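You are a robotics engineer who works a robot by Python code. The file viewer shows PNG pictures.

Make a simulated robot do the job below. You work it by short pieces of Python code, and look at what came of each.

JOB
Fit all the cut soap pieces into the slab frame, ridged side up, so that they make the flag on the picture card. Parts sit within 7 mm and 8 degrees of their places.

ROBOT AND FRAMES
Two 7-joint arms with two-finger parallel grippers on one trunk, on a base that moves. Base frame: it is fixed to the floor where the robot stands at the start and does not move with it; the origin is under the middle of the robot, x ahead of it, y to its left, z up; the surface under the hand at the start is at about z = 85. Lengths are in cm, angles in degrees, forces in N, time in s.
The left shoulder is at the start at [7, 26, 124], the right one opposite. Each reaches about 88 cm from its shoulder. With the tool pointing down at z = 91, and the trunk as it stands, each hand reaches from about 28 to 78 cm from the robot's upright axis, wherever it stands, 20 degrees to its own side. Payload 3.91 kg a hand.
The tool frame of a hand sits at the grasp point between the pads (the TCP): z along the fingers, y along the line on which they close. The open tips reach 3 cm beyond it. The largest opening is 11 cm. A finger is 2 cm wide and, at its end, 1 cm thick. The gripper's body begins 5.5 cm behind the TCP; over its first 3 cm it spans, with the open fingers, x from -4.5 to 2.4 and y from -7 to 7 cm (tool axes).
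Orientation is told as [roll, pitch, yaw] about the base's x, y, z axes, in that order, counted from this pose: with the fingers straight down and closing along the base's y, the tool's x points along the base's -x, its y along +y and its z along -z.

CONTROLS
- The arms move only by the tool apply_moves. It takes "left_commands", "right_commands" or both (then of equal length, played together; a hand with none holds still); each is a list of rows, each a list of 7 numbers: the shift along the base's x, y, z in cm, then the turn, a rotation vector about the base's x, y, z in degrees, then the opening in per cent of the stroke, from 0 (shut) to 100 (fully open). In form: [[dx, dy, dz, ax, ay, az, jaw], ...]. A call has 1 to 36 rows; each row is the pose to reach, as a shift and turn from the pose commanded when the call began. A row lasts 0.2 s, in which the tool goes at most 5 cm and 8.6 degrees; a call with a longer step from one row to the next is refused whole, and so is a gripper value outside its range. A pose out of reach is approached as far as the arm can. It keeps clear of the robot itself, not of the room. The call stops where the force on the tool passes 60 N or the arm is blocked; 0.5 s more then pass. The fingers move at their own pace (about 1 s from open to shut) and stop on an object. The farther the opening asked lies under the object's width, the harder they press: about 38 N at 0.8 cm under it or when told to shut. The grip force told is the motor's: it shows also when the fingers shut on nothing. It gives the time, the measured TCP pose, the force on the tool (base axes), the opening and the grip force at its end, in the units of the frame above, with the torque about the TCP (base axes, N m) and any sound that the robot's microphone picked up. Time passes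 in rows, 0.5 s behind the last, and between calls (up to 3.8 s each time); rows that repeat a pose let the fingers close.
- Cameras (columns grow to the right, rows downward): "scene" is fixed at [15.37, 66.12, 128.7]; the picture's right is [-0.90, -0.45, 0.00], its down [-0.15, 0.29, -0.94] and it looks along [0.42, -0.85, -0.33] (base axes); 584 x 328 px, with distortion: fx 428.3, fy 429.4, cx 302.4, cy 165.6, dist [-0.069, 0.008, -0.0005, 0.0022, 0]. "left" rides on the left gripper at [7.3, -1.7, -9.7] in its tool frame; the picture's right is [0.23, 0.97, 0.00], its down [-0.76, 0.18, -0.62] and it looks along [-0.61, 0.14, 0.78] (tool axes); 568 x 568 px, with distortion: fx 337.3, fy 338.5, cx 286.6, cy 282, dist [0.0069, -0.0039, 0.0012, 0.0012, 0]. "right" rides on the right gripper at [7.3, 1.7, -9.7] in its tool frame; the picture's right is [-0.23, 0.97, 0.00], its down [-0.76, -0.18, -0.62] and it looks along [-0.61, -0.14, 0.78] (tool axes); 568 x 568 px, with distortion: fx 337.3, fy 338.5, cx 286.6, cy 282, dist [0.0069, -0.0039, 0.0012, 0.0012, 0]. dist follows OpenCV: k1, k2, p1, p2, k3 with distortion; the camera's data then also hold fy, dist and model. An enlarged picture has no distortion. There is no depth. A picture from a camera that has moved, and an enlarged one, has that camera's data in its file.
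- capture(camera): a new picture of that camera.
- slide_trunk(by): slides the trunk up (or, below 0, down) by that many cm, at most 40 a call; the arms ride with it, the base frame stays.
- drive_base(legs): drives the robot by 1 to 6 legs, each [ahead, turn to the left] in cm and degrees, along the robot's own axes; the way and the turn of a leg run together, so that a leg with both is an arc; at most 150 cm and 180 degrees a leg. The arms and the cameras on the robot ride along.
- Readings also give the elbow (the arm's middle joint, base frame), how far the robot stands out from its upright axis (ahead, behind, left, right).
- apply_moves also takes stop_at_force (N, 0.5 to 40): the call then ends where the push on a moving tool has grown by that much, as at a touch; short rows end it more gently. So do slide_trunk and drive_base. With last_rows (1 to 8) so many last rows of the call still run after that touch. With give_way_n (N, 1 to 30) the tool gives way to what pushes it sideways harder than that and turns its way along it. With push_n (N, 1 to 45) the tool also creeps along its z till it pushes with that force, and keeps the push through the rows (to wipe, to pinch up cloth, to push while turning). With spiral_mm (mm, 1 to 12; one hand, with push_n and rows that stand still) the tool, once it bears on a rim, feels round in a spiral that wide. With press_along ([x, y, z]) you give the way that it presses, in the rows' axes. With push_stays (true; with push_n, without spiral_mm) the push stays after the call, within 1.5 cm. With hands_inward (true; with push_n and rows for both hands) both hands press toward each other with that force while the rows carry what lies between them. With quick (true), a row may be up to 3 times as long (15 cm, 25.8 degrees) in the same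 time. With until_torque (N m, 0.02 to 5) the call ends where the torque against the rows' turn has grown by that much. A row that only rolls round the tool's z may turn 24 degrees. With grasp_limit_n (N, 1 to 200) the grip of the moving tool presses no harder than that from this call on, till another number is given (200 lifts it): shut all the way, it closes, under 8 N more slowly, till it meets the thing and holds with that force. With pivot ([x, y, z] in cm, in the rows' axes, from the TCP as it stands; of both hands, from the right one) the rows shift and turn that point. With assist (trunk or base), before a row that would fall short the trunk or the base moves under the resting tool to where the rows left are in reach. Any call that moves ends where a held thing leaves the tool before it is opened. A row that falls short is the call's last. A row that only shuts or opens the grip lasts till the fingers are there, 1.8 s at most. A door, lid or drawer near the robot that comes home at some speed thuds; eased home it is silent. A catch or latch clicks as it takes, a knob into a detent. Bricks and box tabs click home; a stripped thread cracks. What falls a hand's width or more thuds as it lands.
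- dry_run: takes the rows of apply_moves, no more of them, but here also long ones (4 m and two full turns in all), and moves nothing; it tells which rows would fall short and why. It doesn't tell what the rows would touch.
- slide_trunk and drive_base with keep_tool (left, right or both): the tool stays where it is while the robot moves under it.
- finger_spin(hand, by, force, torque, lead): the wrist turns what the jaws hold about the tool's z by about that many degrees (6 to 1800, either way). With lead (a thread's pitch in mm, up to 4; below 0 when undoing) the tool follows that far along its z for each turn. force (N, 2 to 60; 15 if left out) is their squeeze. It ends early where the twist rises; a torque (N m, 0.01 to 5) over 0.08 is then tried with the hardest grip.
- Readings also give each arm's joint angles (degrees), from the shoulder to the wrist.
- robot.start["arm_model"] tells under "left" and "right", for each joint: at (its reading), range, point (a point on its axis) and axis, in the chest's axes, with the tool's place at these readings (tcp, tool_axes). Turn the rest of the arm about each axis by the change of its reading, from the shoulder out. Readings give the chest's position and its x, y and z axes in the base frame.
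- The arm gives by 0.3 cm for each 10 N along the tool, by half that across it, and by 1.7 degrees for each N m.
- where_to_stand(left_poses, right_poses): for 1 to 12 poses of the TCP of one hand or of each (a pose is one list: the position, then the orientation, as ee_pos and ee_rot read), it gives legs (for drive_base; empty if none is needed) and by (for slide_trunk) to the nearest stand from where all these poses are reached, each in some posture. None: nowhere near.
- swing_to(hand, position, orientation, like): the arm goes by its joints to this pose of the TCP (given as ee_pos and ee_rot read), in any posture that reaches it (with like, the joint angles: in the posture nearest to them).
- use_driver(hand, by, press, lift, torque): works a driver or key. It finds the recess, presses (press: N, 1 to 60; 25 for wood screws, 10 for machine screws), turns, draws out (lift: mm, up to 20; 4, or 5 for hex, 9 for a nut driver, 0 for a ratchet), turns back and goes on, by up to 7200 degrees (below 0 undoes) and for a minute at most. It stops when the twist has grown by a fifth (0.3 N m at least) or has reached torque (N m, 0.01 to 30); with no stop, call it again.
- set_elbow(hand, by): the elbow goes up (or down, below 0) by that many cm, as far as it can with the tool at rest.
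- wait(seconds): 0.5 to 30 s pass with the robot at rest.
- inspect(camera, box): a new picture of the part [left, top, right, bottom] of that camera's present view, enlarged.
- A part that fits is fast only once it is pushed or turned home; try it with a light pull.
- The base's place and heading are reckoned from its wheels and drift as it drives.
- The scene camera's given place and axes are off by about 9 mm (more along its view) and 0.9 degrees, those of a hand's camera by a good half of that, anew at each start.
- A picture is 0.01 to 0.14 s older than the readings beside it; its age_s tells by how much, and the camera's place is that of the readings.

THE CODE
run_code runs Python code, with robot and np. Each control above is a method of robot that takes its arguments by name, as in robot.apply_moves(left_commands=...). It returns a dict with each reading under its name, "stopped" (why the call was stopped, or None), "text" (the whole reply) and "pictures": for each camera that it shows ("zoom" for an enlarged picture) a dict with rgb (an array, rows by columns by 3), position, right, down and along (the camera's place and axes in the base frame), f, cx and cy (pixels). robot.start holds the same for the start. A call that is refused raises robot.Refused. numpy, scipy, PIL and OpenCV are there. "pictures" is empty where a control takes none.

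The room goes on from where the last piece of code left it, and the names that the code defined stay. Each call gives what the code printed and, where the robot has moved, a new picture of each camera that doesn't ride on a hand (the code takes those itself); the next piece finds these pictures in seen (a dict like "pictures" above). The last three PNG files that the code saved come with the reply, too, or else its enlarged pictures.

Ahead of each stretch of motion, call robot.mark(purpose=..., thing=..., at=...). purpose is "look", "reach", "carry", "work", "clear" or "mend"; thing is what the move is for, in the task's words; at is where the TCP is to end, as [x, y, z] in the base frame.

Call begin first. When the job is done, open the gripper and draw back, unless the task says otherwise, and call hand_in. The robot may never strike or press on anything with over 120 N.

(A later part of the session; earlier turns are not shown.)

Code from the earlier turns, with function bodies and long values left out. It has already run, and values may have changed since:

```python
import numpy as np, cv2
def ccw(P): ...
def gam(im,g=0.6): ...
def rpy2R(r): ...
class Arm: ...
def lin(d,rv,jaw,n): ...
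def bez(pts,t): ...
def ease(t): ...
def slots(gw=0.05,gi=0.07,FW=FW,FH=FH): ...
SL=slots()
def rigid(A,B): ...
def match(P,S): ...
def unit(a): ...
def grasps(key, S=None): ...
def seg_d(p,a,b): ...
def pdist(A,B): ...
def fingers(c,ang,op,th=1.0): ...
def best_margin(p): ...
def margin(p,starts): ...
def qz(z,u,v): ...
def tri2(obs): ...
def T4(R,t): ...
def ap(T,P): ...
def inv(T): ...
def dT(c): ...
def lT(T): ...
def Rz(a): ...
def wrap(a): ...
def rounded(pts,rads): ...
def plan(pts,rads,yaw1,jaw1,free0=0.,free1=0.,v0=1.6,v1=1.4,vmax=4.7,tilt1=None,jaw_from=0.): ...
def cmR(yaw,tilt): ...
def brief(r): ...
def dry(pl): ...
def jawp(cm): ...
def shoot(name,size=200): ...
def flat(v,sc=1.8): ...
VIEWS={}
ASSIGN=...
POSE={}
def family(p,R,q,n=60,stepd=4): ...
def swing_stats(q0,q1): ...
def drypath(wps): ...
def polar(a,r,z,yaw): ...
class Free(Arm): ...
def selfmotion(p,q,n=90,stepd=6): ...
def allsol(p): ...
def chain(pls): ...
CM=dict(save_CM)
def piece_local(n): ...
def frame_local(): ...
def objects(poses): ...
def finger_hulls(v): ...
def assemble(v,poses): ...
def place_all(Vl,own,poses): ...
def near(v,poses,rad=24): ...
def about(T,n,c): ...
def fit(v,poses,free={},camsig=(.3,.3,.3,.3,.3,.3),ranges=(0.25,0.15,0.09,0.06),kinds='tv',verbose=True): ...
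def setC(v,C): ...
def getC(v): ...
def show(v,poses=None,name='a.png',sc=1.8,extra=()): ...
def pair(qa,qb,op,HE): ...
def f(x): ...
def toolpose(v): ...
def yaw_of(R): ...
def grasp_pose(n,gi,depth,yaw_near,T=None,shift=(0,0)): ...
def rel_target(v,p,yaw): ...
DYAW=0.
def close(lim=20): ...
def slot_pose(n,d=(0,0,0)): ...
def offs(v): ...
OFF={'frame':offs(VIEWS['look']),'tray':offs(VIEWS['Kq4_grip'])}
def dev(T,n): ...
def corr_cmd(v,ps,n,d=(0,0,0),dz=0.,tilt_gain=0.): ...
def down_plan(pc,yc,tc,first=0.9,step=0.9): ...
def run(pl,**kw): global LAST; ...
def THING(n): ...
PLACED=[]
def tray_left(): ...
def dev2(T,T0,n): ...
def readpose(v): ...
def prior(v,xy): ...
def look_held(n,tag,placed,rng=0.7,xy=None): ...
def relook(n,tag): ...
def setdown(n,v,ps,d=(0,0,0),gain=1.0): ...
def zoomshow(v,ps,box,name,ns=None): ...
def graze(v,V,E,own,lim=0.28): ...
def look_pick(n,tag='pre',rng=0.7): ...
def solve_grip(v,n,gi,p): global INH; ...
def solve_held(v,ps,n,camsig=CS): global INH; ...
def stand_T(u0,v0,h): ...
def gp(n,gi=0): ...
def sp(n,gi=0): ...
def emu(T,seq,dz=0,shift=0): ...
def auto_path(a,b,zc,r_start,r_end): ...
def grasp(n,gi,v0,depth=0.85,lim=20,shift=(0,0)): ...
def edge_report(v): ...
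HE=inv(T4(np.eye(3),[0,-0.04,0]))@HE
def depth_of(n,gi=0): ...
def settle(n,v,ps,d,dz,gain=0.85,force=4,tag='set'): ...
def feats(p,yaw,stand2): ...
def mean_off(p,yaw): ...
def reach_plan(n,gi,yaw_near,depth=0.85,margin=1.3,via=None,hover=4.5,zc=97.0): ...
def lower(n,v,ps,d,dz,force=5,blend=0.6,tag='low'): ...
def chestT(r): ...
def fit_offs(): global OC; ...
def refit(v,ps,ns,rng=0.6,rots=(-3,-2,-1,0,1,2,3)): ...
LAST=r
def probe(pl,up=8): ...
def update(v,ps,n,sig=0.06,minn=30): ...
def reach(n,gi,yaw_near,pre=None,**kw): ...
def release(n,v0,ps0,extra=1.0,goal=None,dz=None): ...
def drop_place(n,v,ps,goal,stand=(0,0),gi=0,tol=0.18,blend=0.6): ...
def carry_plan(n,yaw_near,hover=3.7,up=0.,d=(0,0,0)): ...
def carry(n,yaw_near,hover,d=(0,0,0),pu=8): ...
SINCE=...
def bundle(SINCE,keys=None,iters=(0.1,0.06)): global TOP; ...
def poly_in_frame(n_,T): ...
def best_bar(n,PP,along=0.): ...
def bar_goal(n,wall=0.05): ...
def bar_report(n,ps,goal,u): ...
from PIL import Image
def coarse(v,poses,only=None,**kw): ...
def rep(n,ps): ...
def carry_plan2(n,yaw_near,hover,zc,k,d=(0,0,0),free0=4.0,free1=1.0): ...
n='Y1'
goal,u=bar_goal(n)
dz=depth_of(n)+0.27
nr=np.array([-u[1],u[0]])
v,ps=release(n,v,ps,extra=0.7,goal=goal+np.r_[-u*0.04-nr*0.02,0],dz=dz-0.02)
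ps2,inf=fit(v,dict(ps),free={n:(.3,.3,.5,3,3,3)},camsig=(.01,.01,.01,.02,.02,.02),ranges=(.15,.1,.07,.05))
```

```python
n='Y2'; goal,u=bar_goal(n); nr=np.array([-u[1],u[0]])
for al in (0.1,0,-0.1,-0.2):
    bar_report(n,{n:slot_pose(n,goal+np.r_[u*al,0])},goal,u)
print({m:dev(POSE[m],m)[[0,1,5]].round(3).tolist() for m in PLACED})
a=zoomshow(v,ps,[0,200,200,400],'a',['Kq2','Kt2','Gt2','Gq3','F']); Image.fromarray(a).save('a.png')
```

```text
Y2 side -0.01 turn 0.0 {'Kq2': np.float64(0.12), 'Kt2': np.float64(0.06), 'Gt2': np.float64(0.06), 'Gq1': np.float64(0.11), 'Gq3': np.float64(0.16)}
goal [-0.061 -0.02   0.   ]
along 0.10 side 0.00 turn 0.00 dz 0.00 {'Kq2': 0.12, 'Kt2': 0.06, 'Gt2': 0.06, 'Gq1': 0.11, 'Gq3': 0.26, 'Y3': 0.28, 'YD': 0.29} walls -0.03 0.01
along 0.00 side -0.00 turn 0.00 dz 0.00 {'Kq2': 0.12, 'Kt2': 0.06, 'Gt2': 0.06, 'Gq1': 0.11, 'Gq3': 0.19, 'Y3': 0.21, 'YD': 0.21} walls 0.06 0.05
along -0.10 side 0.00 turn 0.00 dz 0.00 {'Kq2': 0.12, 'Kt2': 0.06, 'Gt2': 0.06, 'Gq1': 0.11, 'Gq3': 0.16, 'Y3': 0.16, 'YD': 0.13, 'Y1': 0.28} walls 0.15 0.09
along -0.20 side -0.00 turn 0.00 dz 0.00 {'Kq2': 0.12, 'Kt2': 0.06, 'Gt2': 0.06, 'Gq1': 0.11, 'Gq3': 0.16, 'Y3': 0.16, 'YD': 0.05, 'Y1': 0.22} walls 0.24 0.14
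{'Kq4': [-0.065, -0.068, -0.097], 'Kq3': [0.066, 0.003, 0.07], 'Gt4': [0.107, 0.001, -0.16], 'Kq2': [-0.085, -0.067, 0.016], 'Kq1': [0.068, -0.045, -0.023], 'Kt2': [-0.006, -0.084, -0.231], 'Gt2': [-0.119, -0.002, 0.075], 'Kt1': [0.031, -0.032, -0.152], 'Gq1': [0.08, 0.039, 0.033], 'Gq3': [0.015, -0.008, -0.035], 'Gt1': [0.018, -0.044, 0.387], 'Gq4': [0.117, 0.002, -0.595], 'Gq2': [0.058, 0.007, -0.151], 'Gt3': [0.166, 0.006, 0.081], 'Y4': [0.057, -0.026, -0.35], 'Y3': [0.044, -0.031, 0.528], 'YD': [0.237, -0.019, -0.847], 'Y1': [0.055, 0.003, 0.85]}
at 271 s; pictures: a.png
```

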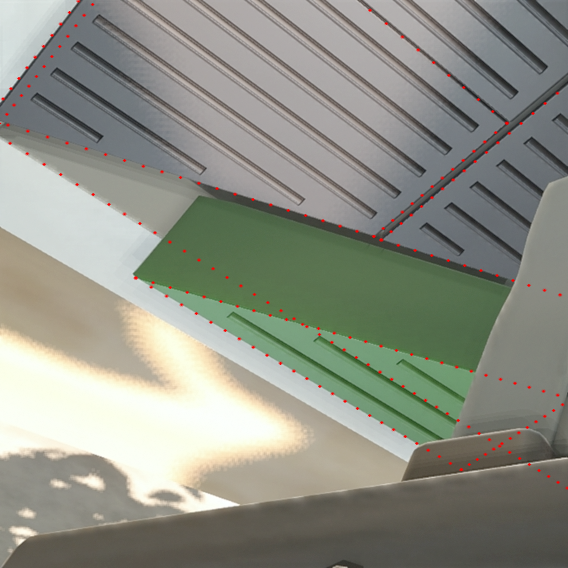

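```python
v,ps=reach(n,0,254,depth=0.9,margin=1.0)
show(v,ps,'a.png')
```

```text
t 275.3 stopped None pos [81.94  2.78 94.86] rot [0.1, -0.3, -106.2] err [-0.21 -0.21  0.04] [-0.32 -0.01  0.2 ] F [0.0, -0.4, -0.2] T [0.01, 0.01, 0.03] open 3.64 0.1 q [89.1, 25.2, -115.1, 56.5, -68.3, 12.8, -106.4] chest [9.99, 8.0, 131.0]
Y2_pre cam [ 0.01 -0.05 -0.01  0.    0.   -0.04] sd [0.1  0.1  0.03 0.1  0.1  0.29] Y2:86/106(0.002)
piece [-0.    0.01  0.    0.    0.    0.46] 88 offs [-0.18  0.3   0.02] rpy [-8.0000e-02 -2.7000e-01 -1.0621e+02]
at 275 s; pictures: scene, a.png
```

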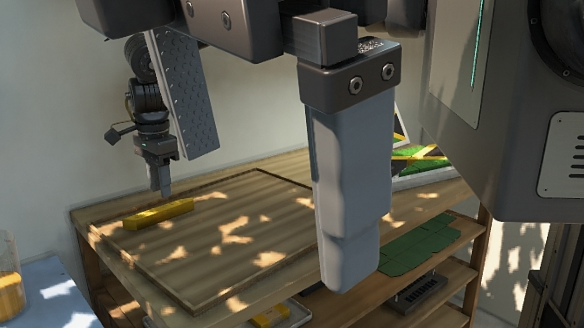

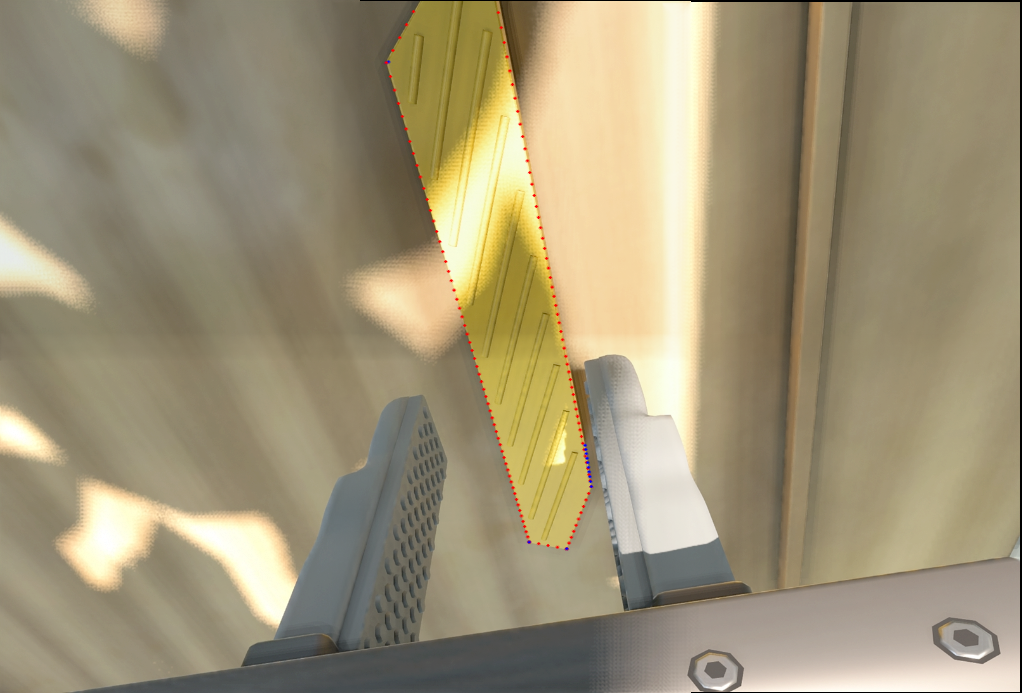

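```python
v,ps=grasp(n,0,v,depth=0.9)
show(v,ps,'a.png')
a=zoomshow(v,ps,[160,0,300,140],'a',[n]); Image.fromarray(a).save('b.png')
a=zoomshow(v,ps,[230,230,360,360],'a',[n]); Image.fromarray(a).save('c.png')
```

```text
t 277.4 stopped None pos [82.37  3.18 90.31] rot [0.1, -0.3, -106.3] err [-0.01 -0.11  0.03] [-0.32 -0.01 -0.18] F [0.8, -0.8, -0.1] T [0.0, 0.0, -0.01] open 2.53 17.9 q [84.1, 21.6, -117.0, 48.4, -64.1, 14.3, -108.9] chest [9.98, 7.99, 131.0]
    right_mean force : [0.06, -0.02, -0.13]
Y2_grip cam [-0.01  0.03 -0.01 -0.   -0.   -0.01] sd [0.12 0.12 0.05 0.1  0.1  0.2 ] Y2:49/56(0.004)
moved [-0.08 -0.17  0.    0.    0.   -0.67] depth 0.91 in hand [[6.49, -1.26, 2.06], [-8.07, -1.36, 2.12], [-8.72, -0.09, 2.12], [-6.08, 1.26, 2.11], [8.53, 1.36, 2.04]]
at 277 s; pictures: scene, a.png, b.png, c.png
```

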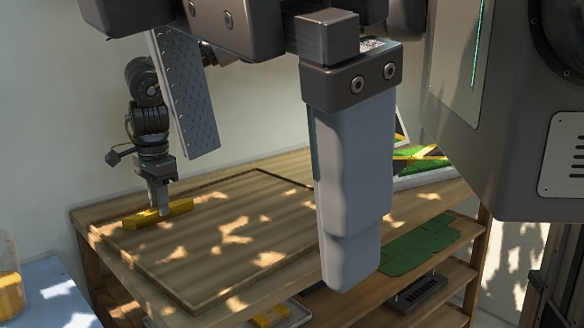

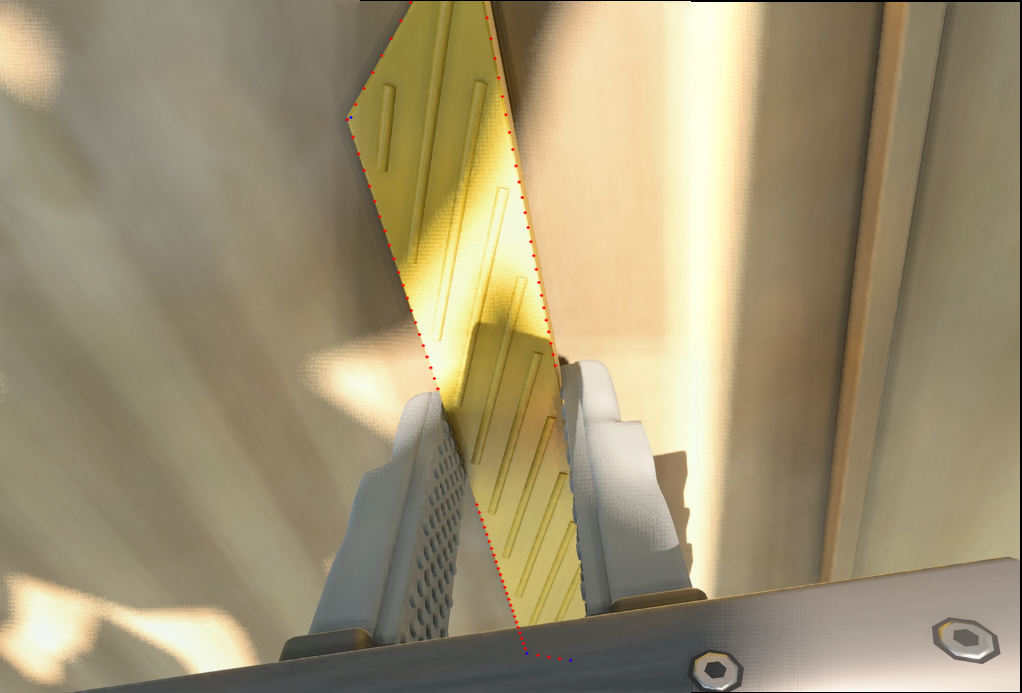

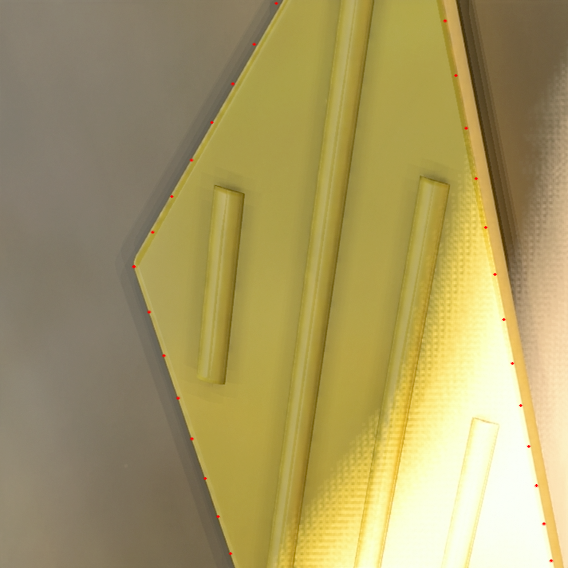

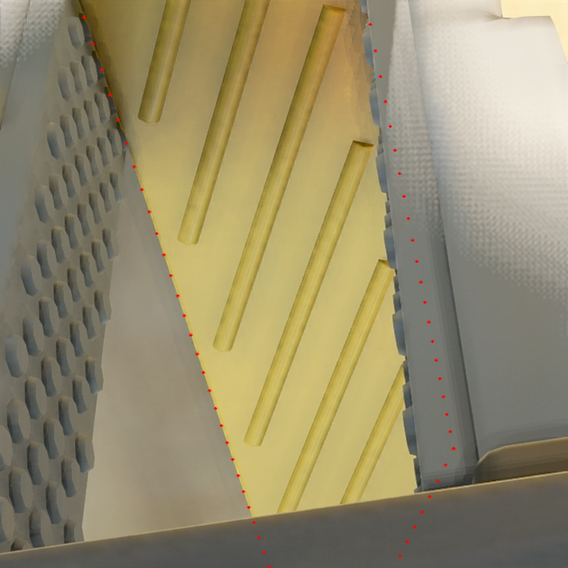

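```python
v,ps=carry(n,82,3.3,d=goal-np.r_[u*0.08,0])
ps=update(v,ps,n)
bar_report(n,ps,goal,u)
show(v,ps,'a.png')
```

```text
path up 0.7 27
t 283.2 stopped None pos [ 40.87 -47.36  94.44] rot [0.0, -0.2, 82.4] err [-0.16 -0.01 -0.01] [ 0.2  -0.03  0.32] F [0.7, -0.5, -1.8] T [-0.01, 0.01, -0.01] open 2.53 17.9 q [79.3, 125.8, -113.6, 116.5, -58.1, -7.8, 18.0] chest [10.1, 8.07, 131.26]
Y2_hover cam [ 0.01  0.01  0.01  0.08  0.06 -0.04] sd [0.01 0.01 0.01 0.06 0.04 0.03] F:88/88(0.003) Kq4:49/51(0.005) Kq2:5/10(0.020) Kt2:33/39(0.003) Gt2:21/30(0.019) Gq1:39/50(0.005) Gq2:15/20(0.020) Gt3:52/53(0.008) Y1:56/57(0.003)
slip [ 0.    0.   -0.    0.    0.    0.08] 56 / 52 tool rpy [ 0.16 -0.39 82.43] offs [0.15 0.43 0.1 ] 
dev [ 0.017 -0.101  3.257 -0.299 -0.011  0.347]
Y2_hover cam [ 0.   -0.    0.   -0.01  0.02  0.02] sd [0.01 0.02 0.01 0.06 0.05 0.05] F:88/88(0.002) Kq4:49/51(0.005) Kq2:9/10(0.004) Kt2:35/39(0.002) Gt2:23/31(0.010) Gq1:51/51(0.006) Gq2:19/21(0.008) Gt3:50/53(0.007) Y1:57/57(0.003)
   Kq4 [-0.035 -0.072 -0.073] [0.01 0.01 0.16] 50
   Kt2 [-0.008 -0.065 -0.214] [0.01 0.01 0.14] 35
   Gq1 [ 0.116  0.013 -0.136] [0.01 0.02 0.18] 51
   Gt3 [ 0.143  0.002 -0.033] [0.01 0.01 0.12] 52
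   Y1 [0.053 0.002 0.914] [0.01 0.01 0.07] 57
held [ 0.018 -0.101  3.261 -0.307 -0.033  0.363]
along -0.03 side 0.11 turn 0.36 dz 3.26 {'Kq2': 0.25, 'Kt2': 0.15, 'Gt2': -0.07, 'Gq1': 0.06, 'Gq3': 0.12, 'Y3': 0.14, 'YD': 0.21} walls 0.16 -0.08
at 283 s; pictures: scene, a.png
```

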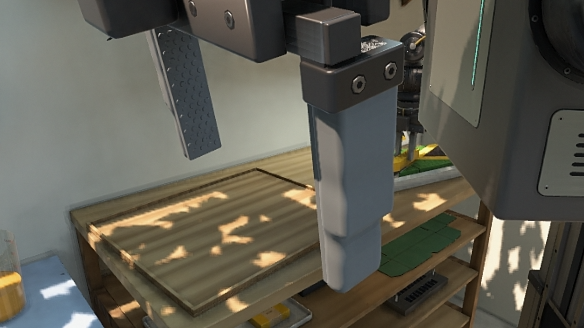

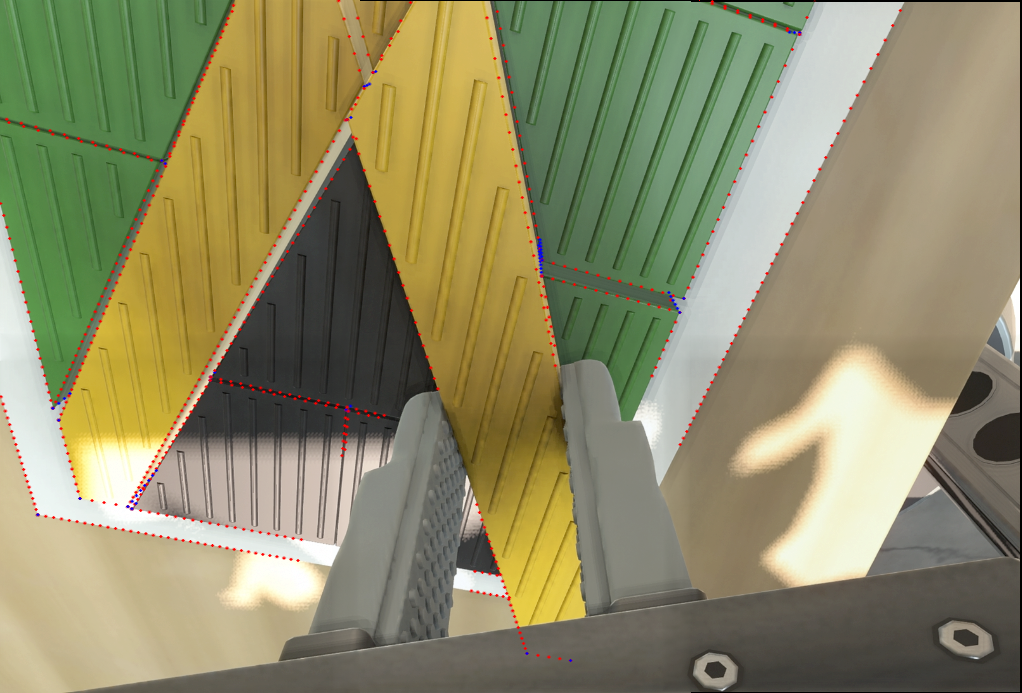

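```python
print({m:dev(ps[m],m)[[0,1,5]].round(3).tolist() for m in ('Gt2','Kq2','Kt2','Gq1')})
print(list(VIEWS)[-14:]); print(SINCE)
a=zoomshow(v,ps,[270,110,400,240],'a',['Gt2','Gq1',n]); Image.fromarray(a).save('a.png')
a=zoomshow(v,ps,[160,0,300,140],'a',[n,'Kt2','YD','Y1']); Image.fromarray(a).save('b.png')
```

```text
{'Gt2': [-0.18, -0.029, -0.024], 'Kq2': [-0.052, -0.08, 0.235], 'Kt2': [-0.008, -0.065, -0.214], 'Gq1': [0.116, 0.013, -0.136]}
['YD_grip', 'YD_hover', 'YD_low', 'YD_push', 'YD_free', 'Y1_pre', 'Y1_grip', 'Y1_hover', 'Y1_mid', 'Y1_low', 'Y1_free', 'Y2_pre', 'Y2_grip', 'Y2_hover']
{'Kq4': 'Kt2_free', 'Kq2': 'Kt2_free', 'Kt2': 'Kt2_free', 'Kq3': 'Kt1_free', 'Kq1': 'Kt1_free', 'Kt1': 'Kt1_free', 'Gt2': 'Gt2_mend_x', 'Gq1': 'Gt1_mend2_x', 'Gq3': 'Gt1_mend2_x', 'Gt1': 'Gt1_mend2_x', 'Gt4': 'Gq2_low', 'Gq4': 'Gq2_low', 'Gq2': 'Gq2_free', 'Gt3': 'Gt3_free'}
at 283 s; pictures: a.png, b.png
```

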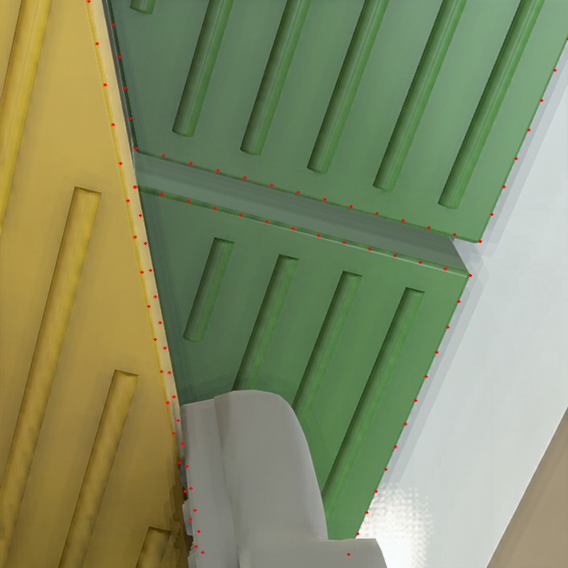

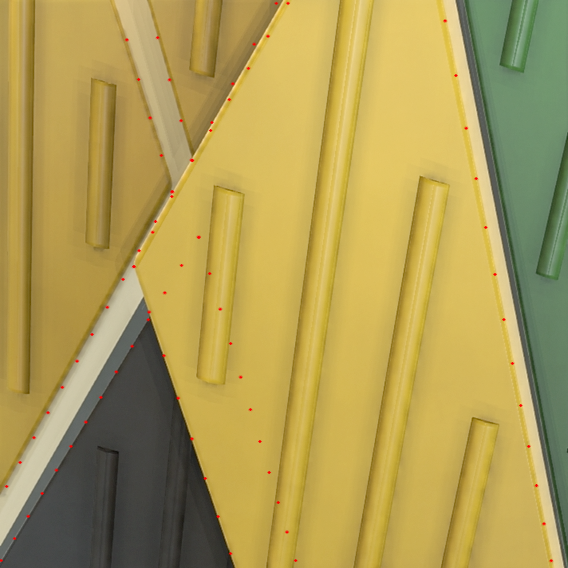

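```python
POSE['Gt2']=slot_pose('Gt2',(-0.17,-0.02,-0.03)); POSE['Kt2']=slot_pose('Kt2',(-0.006,-0.074,-0.2)); POSE['Kq2']=slot_pose('Kq2',(-0.065,-0.07,0.08))
goal,u=bar_goal(n); nr=np.array([-u[1],u[0]])
tgt=goal+np.r_[-u*0.08-nr*0.015,0]
print(mean_off(toolpose(v)[:3,3],CM['yaw']).round(2),offs(v).round(2))
robot.mark(purpose='carry',thing=THING(n),at=[float(a) for a in CM['p']-[0,0,2.0]])
v,ps,r=lower(n,v,ps,tgt,2.88,force=3,blend=0.0,tag='mid')
bar_report(n,ps,goal,u)
show(v,ps,'a.png')
```

```text
Y2 side -0.02 turn 0.0 {'Kq2': np.float64(0.1), 'Kt2': np.float64(0.06), 'Gt2': np.float64(0.06), 'Gq1': np.float64(0.16), 'Gq3': np.float64(0.17)}
goal [-0.076 -0.016  0.   ]
[0.06 0.48 0.06] [0.15 0.43 0.1 ]
move [ 0.13 -0.06 -0.38] -0.36
t 284.3 stopped None pos [ 40.91 -47.29  94.08] rot [0.2, -0.2, 82.0] err [-0.25  0.12  0.01] [0.23 0.17 0.28] F [-0.5, -0.1, -0.8] T [0.01, -0.01, 0.0] open 2.53 18.2 q [79.6, 125.4, -114.5, 115.9, -57.5, -8.0, 18.3] chest [10.1, 8.06, 131.26]
Y2_mid cam [ 0.01  0.01 -0.02  0.03 -0.1  -0.08] sd [0.01 0.01 0.01 0.05 0.04 0.03] F:86/86(0.002) Kq4:47/49(0.005) Kq2:7/9(0.017) Kt2:32/39(0.002) Gt2:22/30(0.005) Gq1:50/51(0.003) Gq2:13/20(0.016) Gt3:41/51(0.007) Y1:57/58(0.003)
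slip [ 0.    0.   -0.    0.    0.    0.08] 56 / 52 tool rpy [ 0.17 -0.39 81.91] offs [0.19 0.42 0.14] 
dev [ 0.005  0.005  2.836 -0.309 -0.007 -0.165]
along -0.08 side 0.02 turn -0.17 dz 2.84 {'Kq2': 0.09, 'Kt2': 0.1, 'Gt2': 0.05, 'Gq1': 0.13, 'Gq3': 0.13, 'Y3': 0.14, 'YD': 0.18, 'Y1': 0.32} walls 0.12 0.09
at 284 s; pictures: scene, a.png
```

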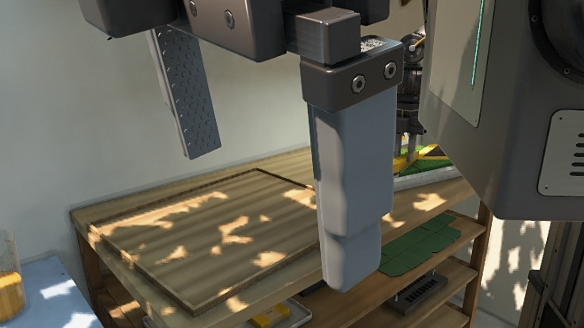

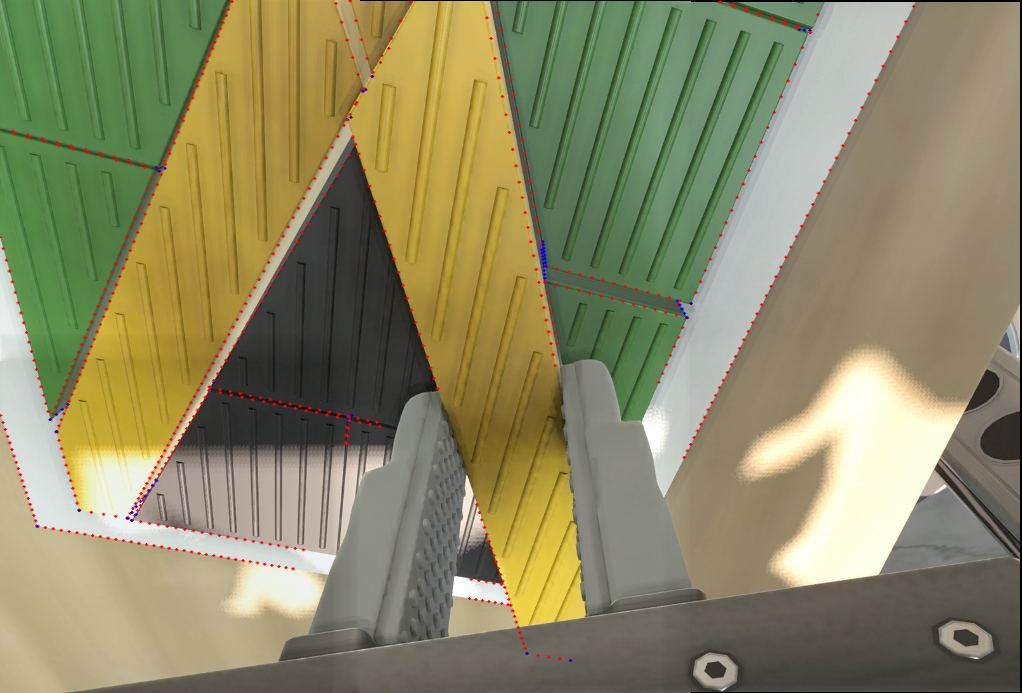

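```python
z=robot.inspect(camera='right',box=[270,120,340,190])['pictures']['zoom']; im=gam(z['rgb'],.7).copy()
Image.fromarray(im).save('a.png')
im2=im.copy()
for n_,col,kind in ((n,(255,0,0),'b'),(n,(255,0,255),'t'),('Gt2',(0,0,255),'t'),('Gq1',(0,0,255),'t')):
    P=ccw(SL[ASSIGN[n_]]); V=ap(ps[n_],np.c_[P,np.full(len(P),-2.7 if kind=='b' else 0)])
    for i in range(len(V)):
        a_,b_=V[i],V[(i+1)%len(V)]; t=np.linspace(0,1,int(np.linalg.norm(a_-b_)/0.25)+2)[:,None]
        q,d=v.norm(a_*(1-t)+b_*t)
        for p in (q*z['f']+[z['cx'],z['cy']])[d>1]:
            if abs(p).max()<3000: cv2.circle(im2,(int(p[0]*16),int(p[1]*16)),20,col,-1,cv2.LINE_AA,4)
Image.fromarray(im2).save('b.png')
```

```text
at 284 s; pictures: a.png, b.png
```

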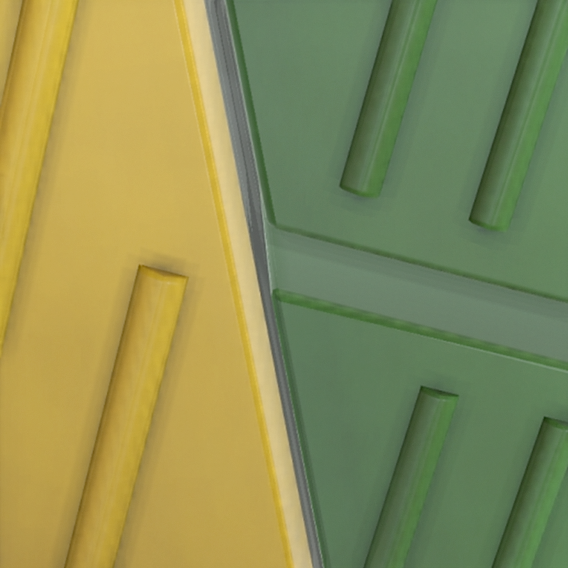

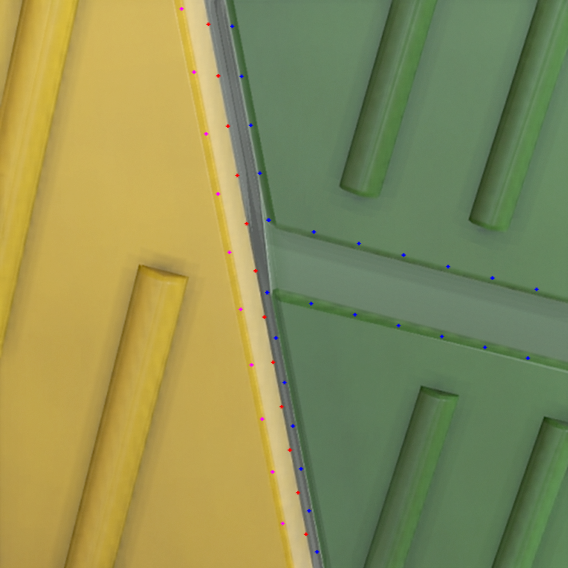

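```python
dz=depth_of(n)+0.29; d=dev(ps[n],n); print(dz)
pc=CM['p']-[0,0,d[2]-dz-0.03]
r=run(down_plan(pc,CM['yaw'],CM['tilt'],first=.15,step=.3),stop_at_force=3)
v,ps=relook(n,'low')
bar_report(n,ps,goal,u)
show(v,ps,'a.png')
```

```text
1.2126754156440476
t 285.8 stopped None pos [ 41.16 -47.29  92.55] rot [0.2, -0.3, 82.0] err [0.   0.12 0.07] [0.33 0.16 0.28] F [0.0, -1.3, -2.0] T [0.0, 0.01, 0.0] open 2.53 18.6 q [81.6, 124.5, -117.8, 114.4, -56.1, -8.9, 17.3] chest [10.08, 7.87, 130.99]
Y2_low cam [ 0.07  0.04 -0.11 -0.02 -0.11 -0.1 ] sd [0.01 0.01 0.01 0.07 0.04 0.04] F:69/69(0.002) Kq4:44/47(0.004) Kq2:1/4(0.026) Kt2:25/38(0.014) Gt2:22/27(0.005) Gq1:49/51(0.007) Gq2:8/17(0.026) Gt3:37/37(0.013) Y1:57/57(0.002)
slip [ 0.   -0.   -0.    0.    0.    0.08] 56 / 52 tool rpy [ 0.16 -0.41 81.96] offs [0.07 0.43 0.1 ] 
dev [-0.056  0.107  1.29  -0.31   0.007 -0.122]
along -0.07 side -0.10 turn -0.12 dz 1.29 {'Kq2': -0.02, 'Kt2': -0.02, 'Gt2': 0.17, 'Gq1': 0.25, 'Gq3': 0.25, 'Y3': 0.26, 'YD': 0.11, 'Y1': 0.25} walls 0.06 0.19
at 286 s; pictures: scene, a.png
```

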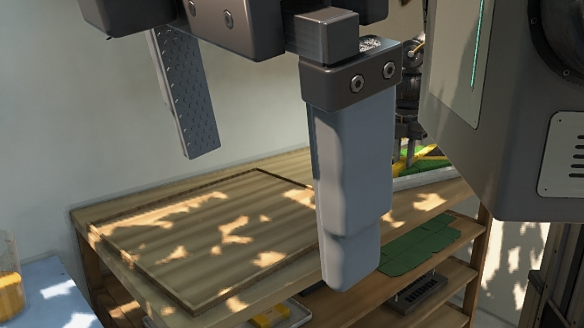

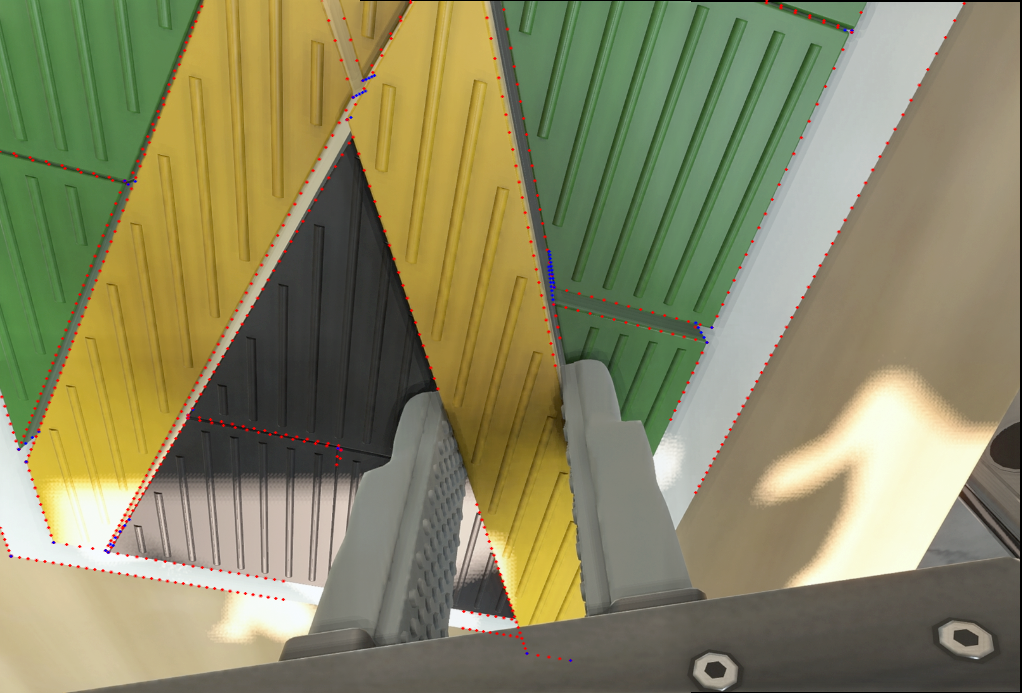

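```python
v,ps=release(n,v,ps,extra=0.7,goal=goal+np.r_[-u*0.08-nr*0.03,0],dz=dz-0.03)
bar_report(n,ps,goal,u)
ps2,inf=fit(v,dict(ps),free={n:(.3,.3,.5,3,3,3)},camsig=(.01,.01,.01,.02,.02,.02),ranges=(.15,.1,.07,.05))
print(dev(ps2[n],n).round(3),inf[n][2])
show(v,ps,'a.png')
```

```text
t 286.9 stopped None pos [ 41.15 -47.22  92.4 ] rot [-0.1, -0.1, 81.9] err [0.06 0.18 0.03] [ 0.08 -0.11  0.18] F [-0.4, 0.6, 0.2] T [0.03, 0.01, -0.02] open 3.21 0.1 q [81.8, 124.6, -118.3, 114.5, -55.7, -9.5, 17.3] chest [10.06, 7.89, 130.99]
    right_mean force : [0.15, 0.01, -0.34]
Y2_free cam [ 0.01  0.03 -0.02 -0.06 -0.22 -0.03] sd [0.01 0.01 0.01 0.07 0.05 0.06] F:63/63(0.005) Kq4:43/43(0.003) Kq2:19/25(0.012) Kt2:59/62(0.006) Gt2:26/31(0.008) Gq1:51/51(0.007) Gq2:16/17(0.009) Gt3:33/36(0.003) YD:7/7(0.020) Y1:54/60(0.001) Y2:75/84(0.011)
   Kq4 dev [-0.015 -0.033 -0.105] 43
   Kt2 dev [-0.022  0.006  0.429] 61
   Gq1 dev [ 0.122  0.016 -0.215] 51
   Y1 dev [ 0.067 -0.018  0.9  ] 56
   Y2 dev [0.046 0.057 0.434] 81
along -0.14 side -0.01 turn 0.43 dz 0.00 {'Kq2': 0.11, 'Kt2': 0.13, 'Gt2': 0.03, 'Gq1': 0.18, 'Gq3': 0.24, 'Y3': 0.25, 'YD': 0.04, 'Y1': 0.2} walls 0.19 0.07
Y2_free cam [-0.    0.   -0.   -0.   -0.01 -0.  ] sd [0.   0.   0.   0.02 0.02 0.01] F:63/63(0.005) Kq4:43/43(0.003) Kq2:19/25(0.012) Kt2:60/62(0.006) Gt2:27/31(0.007) Gq1:51/51(0.007) Gq2:16/17(0.009) Gt3:33/36(0.003) YD:7/7(0.020) Y1:54/60(0.001) Y2:53/53(0.005)
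[0.042 0.053 0.004 0.055 0.037 0.417] 53
at 287 s; pictures: scene, a.png
```

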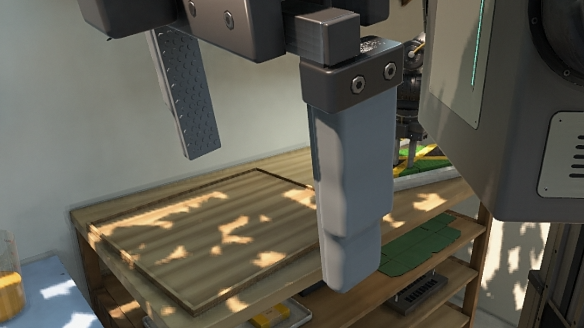

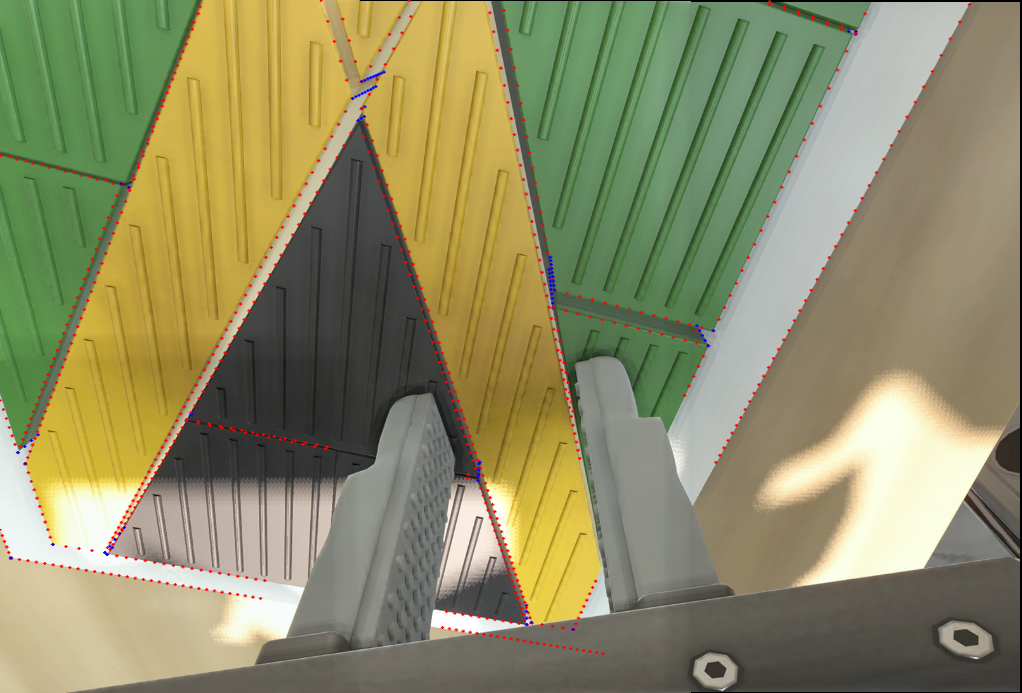

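```python
p0=CM['p'].copy(); end=np.array([40.,-52.,112.])
pl=plan([p0+[0,0,7],end],[(4,6)],CM['yaw'],100.,free0=3.0,free1=0.,v0=1.5,v1=2.0,tilt1=(-29.7,4.2),jaw_from=2.5)
print(np.round(pl['rows'],1))
if dry(pl):
    robot.mark(purpose='clear',thing='slab frame with the finished flag',at=[float(a) for a in end])
    run(pl)
    z=robot.capture(camera='right')['pictures']['right']
    Image.fromarray(z['rgb']).resize((1136,1136),Image.LANCZOS).save('a.png')
```

```text
[[  0.    0.    1.8   0.    0.    0.   29.4]
 [ -0.   -0.1   4.4  -1.9   0.3   0.  100. ]
 [ -0.1  -0.6   7.9  -7.7   1.1  -0.  100. ]
 [ -0.4  -1.7  11.8 -15.4   2.2   0.  100. ]
 [ -0.7  -2.9  15.1 -22.2   3.1  -0.  100. ]
 [ -0.9  -3.9  17.7 -26.9   3.8   0.  100. ]
 [ -1.1  -4.6  19.6 -29.7   4.2  -0.  100. ]]
t 288.8 stopped None pos [ 40.12 -52.08 111.9 ] rot [-0.2, 29.9, 81.5] err [ 0.12 -0.08 -0.1 ] [ 0.09 -0.07 -0.15] F [0.6, -0.2, -0.5] T [0.02, 0.0, -0.02] open 10.94 0.1 q [37.4, 133.6, -74.1, 134.5, -67.8, -15.9, 42.0] chest [10.08, 8.07, 131.05]
at 289 s; pictures: scene, a.png
```

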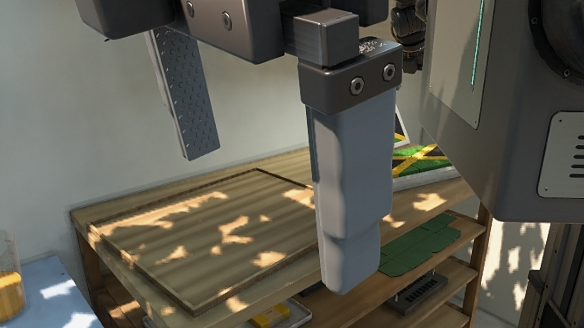

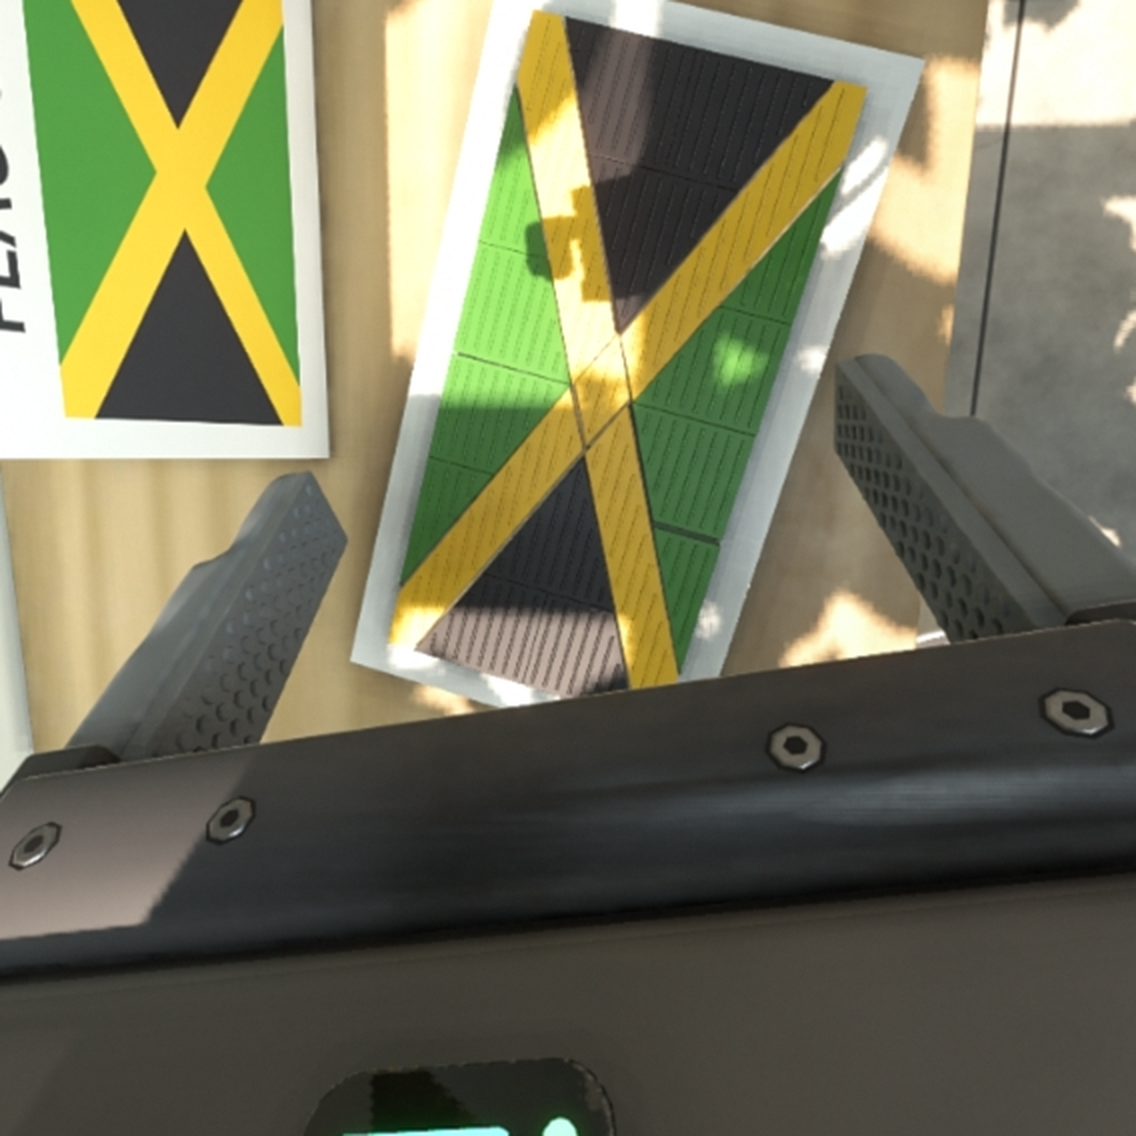

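```python
v=shoot('final'); T=T4(Rz(-DYAW)@rpy2R(LAST['right_ee_rot']),Rz(-DYAW)@(np.array(LAST['right_ee_pos'])-OFF['frame'])); setC(v,T@HE)
ps={k:POSE[k] for k in ['F']+PLACED}
D,sc=coarse(v,ps,rng=1.0,rots=(-.6,0,.6)); setC(v,inv(D)@getC(v))
ps,inf=fit(v,ps,free={},camsig=(.5,.5,.5,.6,.6,.6),ranges=(.3,.2,.12),verbose=False)
ps,inf=fit(v,ps,free={k:(.1,.1,0,0,0,1) for k in PLACED},camsig=(.1,.1,.1,.2,.2,.2),ranges=(.12,.08))
print(len(PLACED))
for k in PLACED:
    d=dev(ps[k],k); print(k,'%.1f mm %.1f deg'%(10*np.hypot(d[0],d[1]),d[5]),inf[k][2])
a=robot.inspect(camera='right',box=[210,0,450,240])['pictures']['zoom']['rgb']; b=robot.inspect(camera='right',box=[165,130,405,370])['pictures']['zoom']['rgb']
Image.fromarray(np.hstack([gam(a,.75),gam(b,.75)])).save('a.png')
Image.fromarray(robot.inspect(camera='scene',box=[370,110,490,200])['pictures']['zoom']['rgb']).save('b.png')
show(v,ps,'c.png')
```

```text
final cam [-0.   -0.07  0.01  0.12  0.    0.  ] sd [0.03 0.02 0.01 0.05 0.06 0.01] F:248/275(0.002) Kq4:50/53(0.005) Kq3:47/69(0.007) Gt4:37/40(0.002) Kq2:31/32(0.001) Kq1:43/61(0.012) Kt2:41/53(0.008) Gt2:45/45(0.007) Kt1:57/82(0.007) Gq1:53/63(0.005) Gq3:31/45(0.016) Gt1:58/59(0.008) Gq4:29/34(0.002) Gq2:35/66(0.011) Gt3:49/52(0.001) Y4:59/70(0.004) Y3:64/70(0.007) YD:16/16(0.001) Y1:56/58(0.004) Y2:43/50(0.006)
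19
Kq4 0.3 mm -0.4 deg 50
Kq3 0.5 mm -0.1 deg 49
Gt4 1.1 mm -0.0 deg 38
Kq2 0.4 mm 0.0 deg 31
Kq1 0.5 mm -0.2 deg 46
Kt2 0.5 mm 0.9 deg 45
Gt2 2.3 mm 0.1 deg 45
Kt1 0.7 mm -0.3 deg 63
Gq1 1.5 mm -0.0 deg 53
Gq3 0.7 mm -0.4 deg 34
Gt1 0.6 mm -0.1 deg 58
Gq4 1.1 mm -0.6 deg 29
Gq2 0.8 mm 0.2 deg 39
Gt3 2.2 mm 0.2 deg 51
Y4 0.5 mm -0.5 deg 61
Y3 0.6 mm 0.6 deg 65
YD 2.6 mm -0.5 deg 16
Y1 0.7 mm 0.9 deg 56
Y2 1.5 mm 0.4 deg 44
at 289 s; pictures: a.png, b.png, c.png
```

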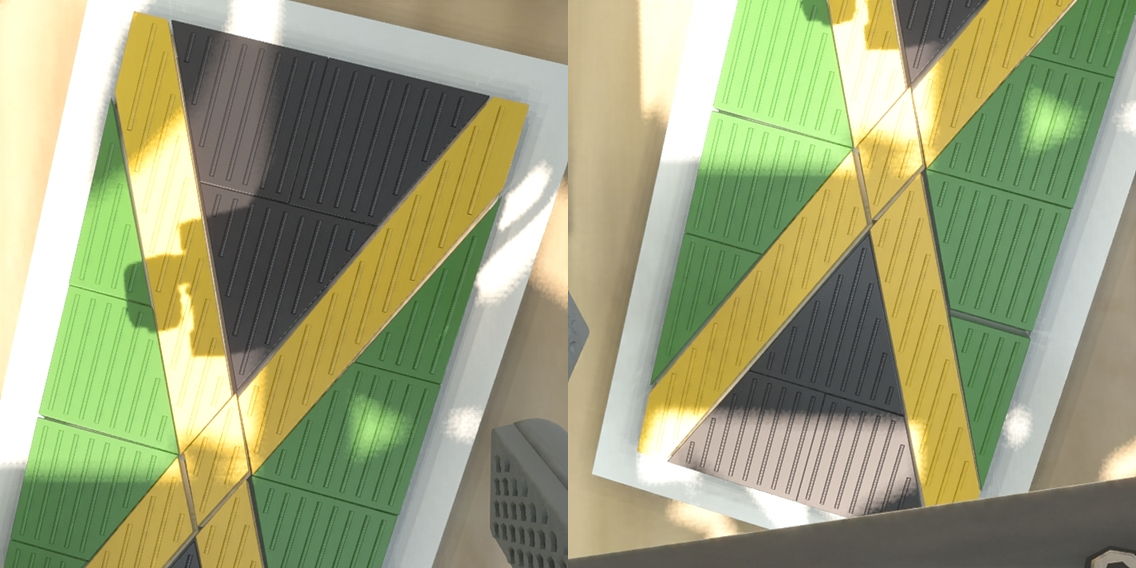

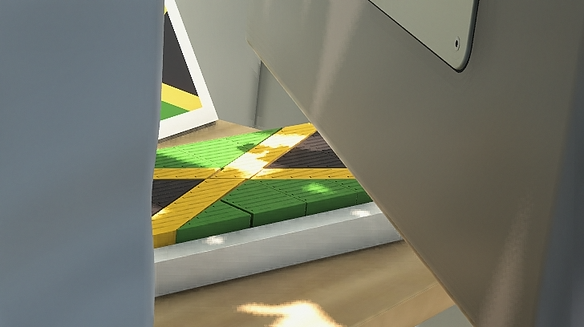

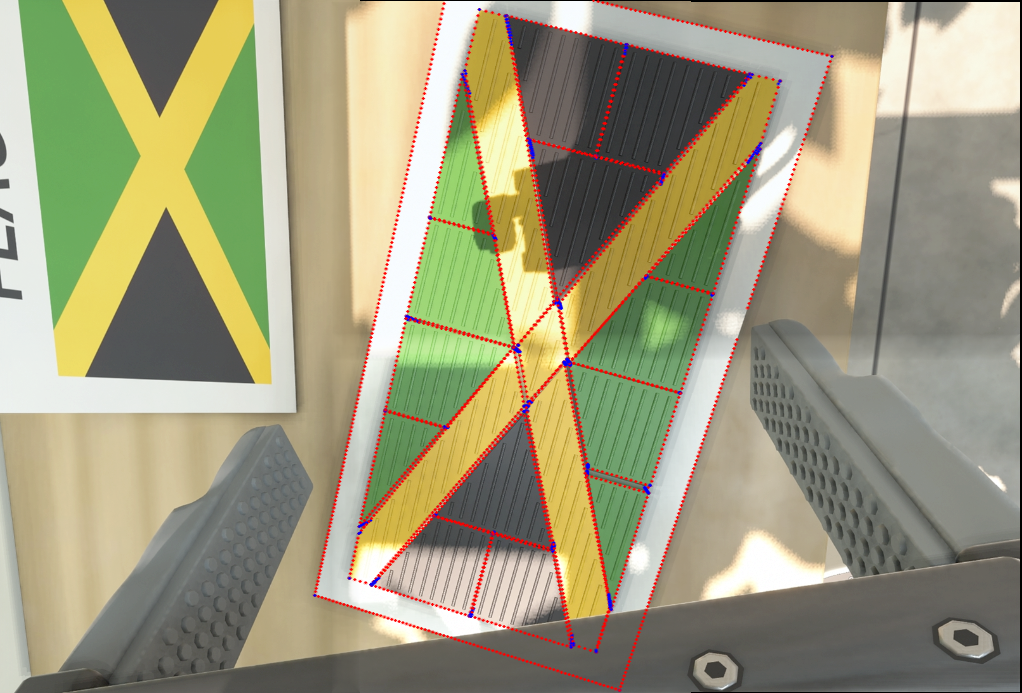

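Request:
hand_in()

```text
Handed in.
```

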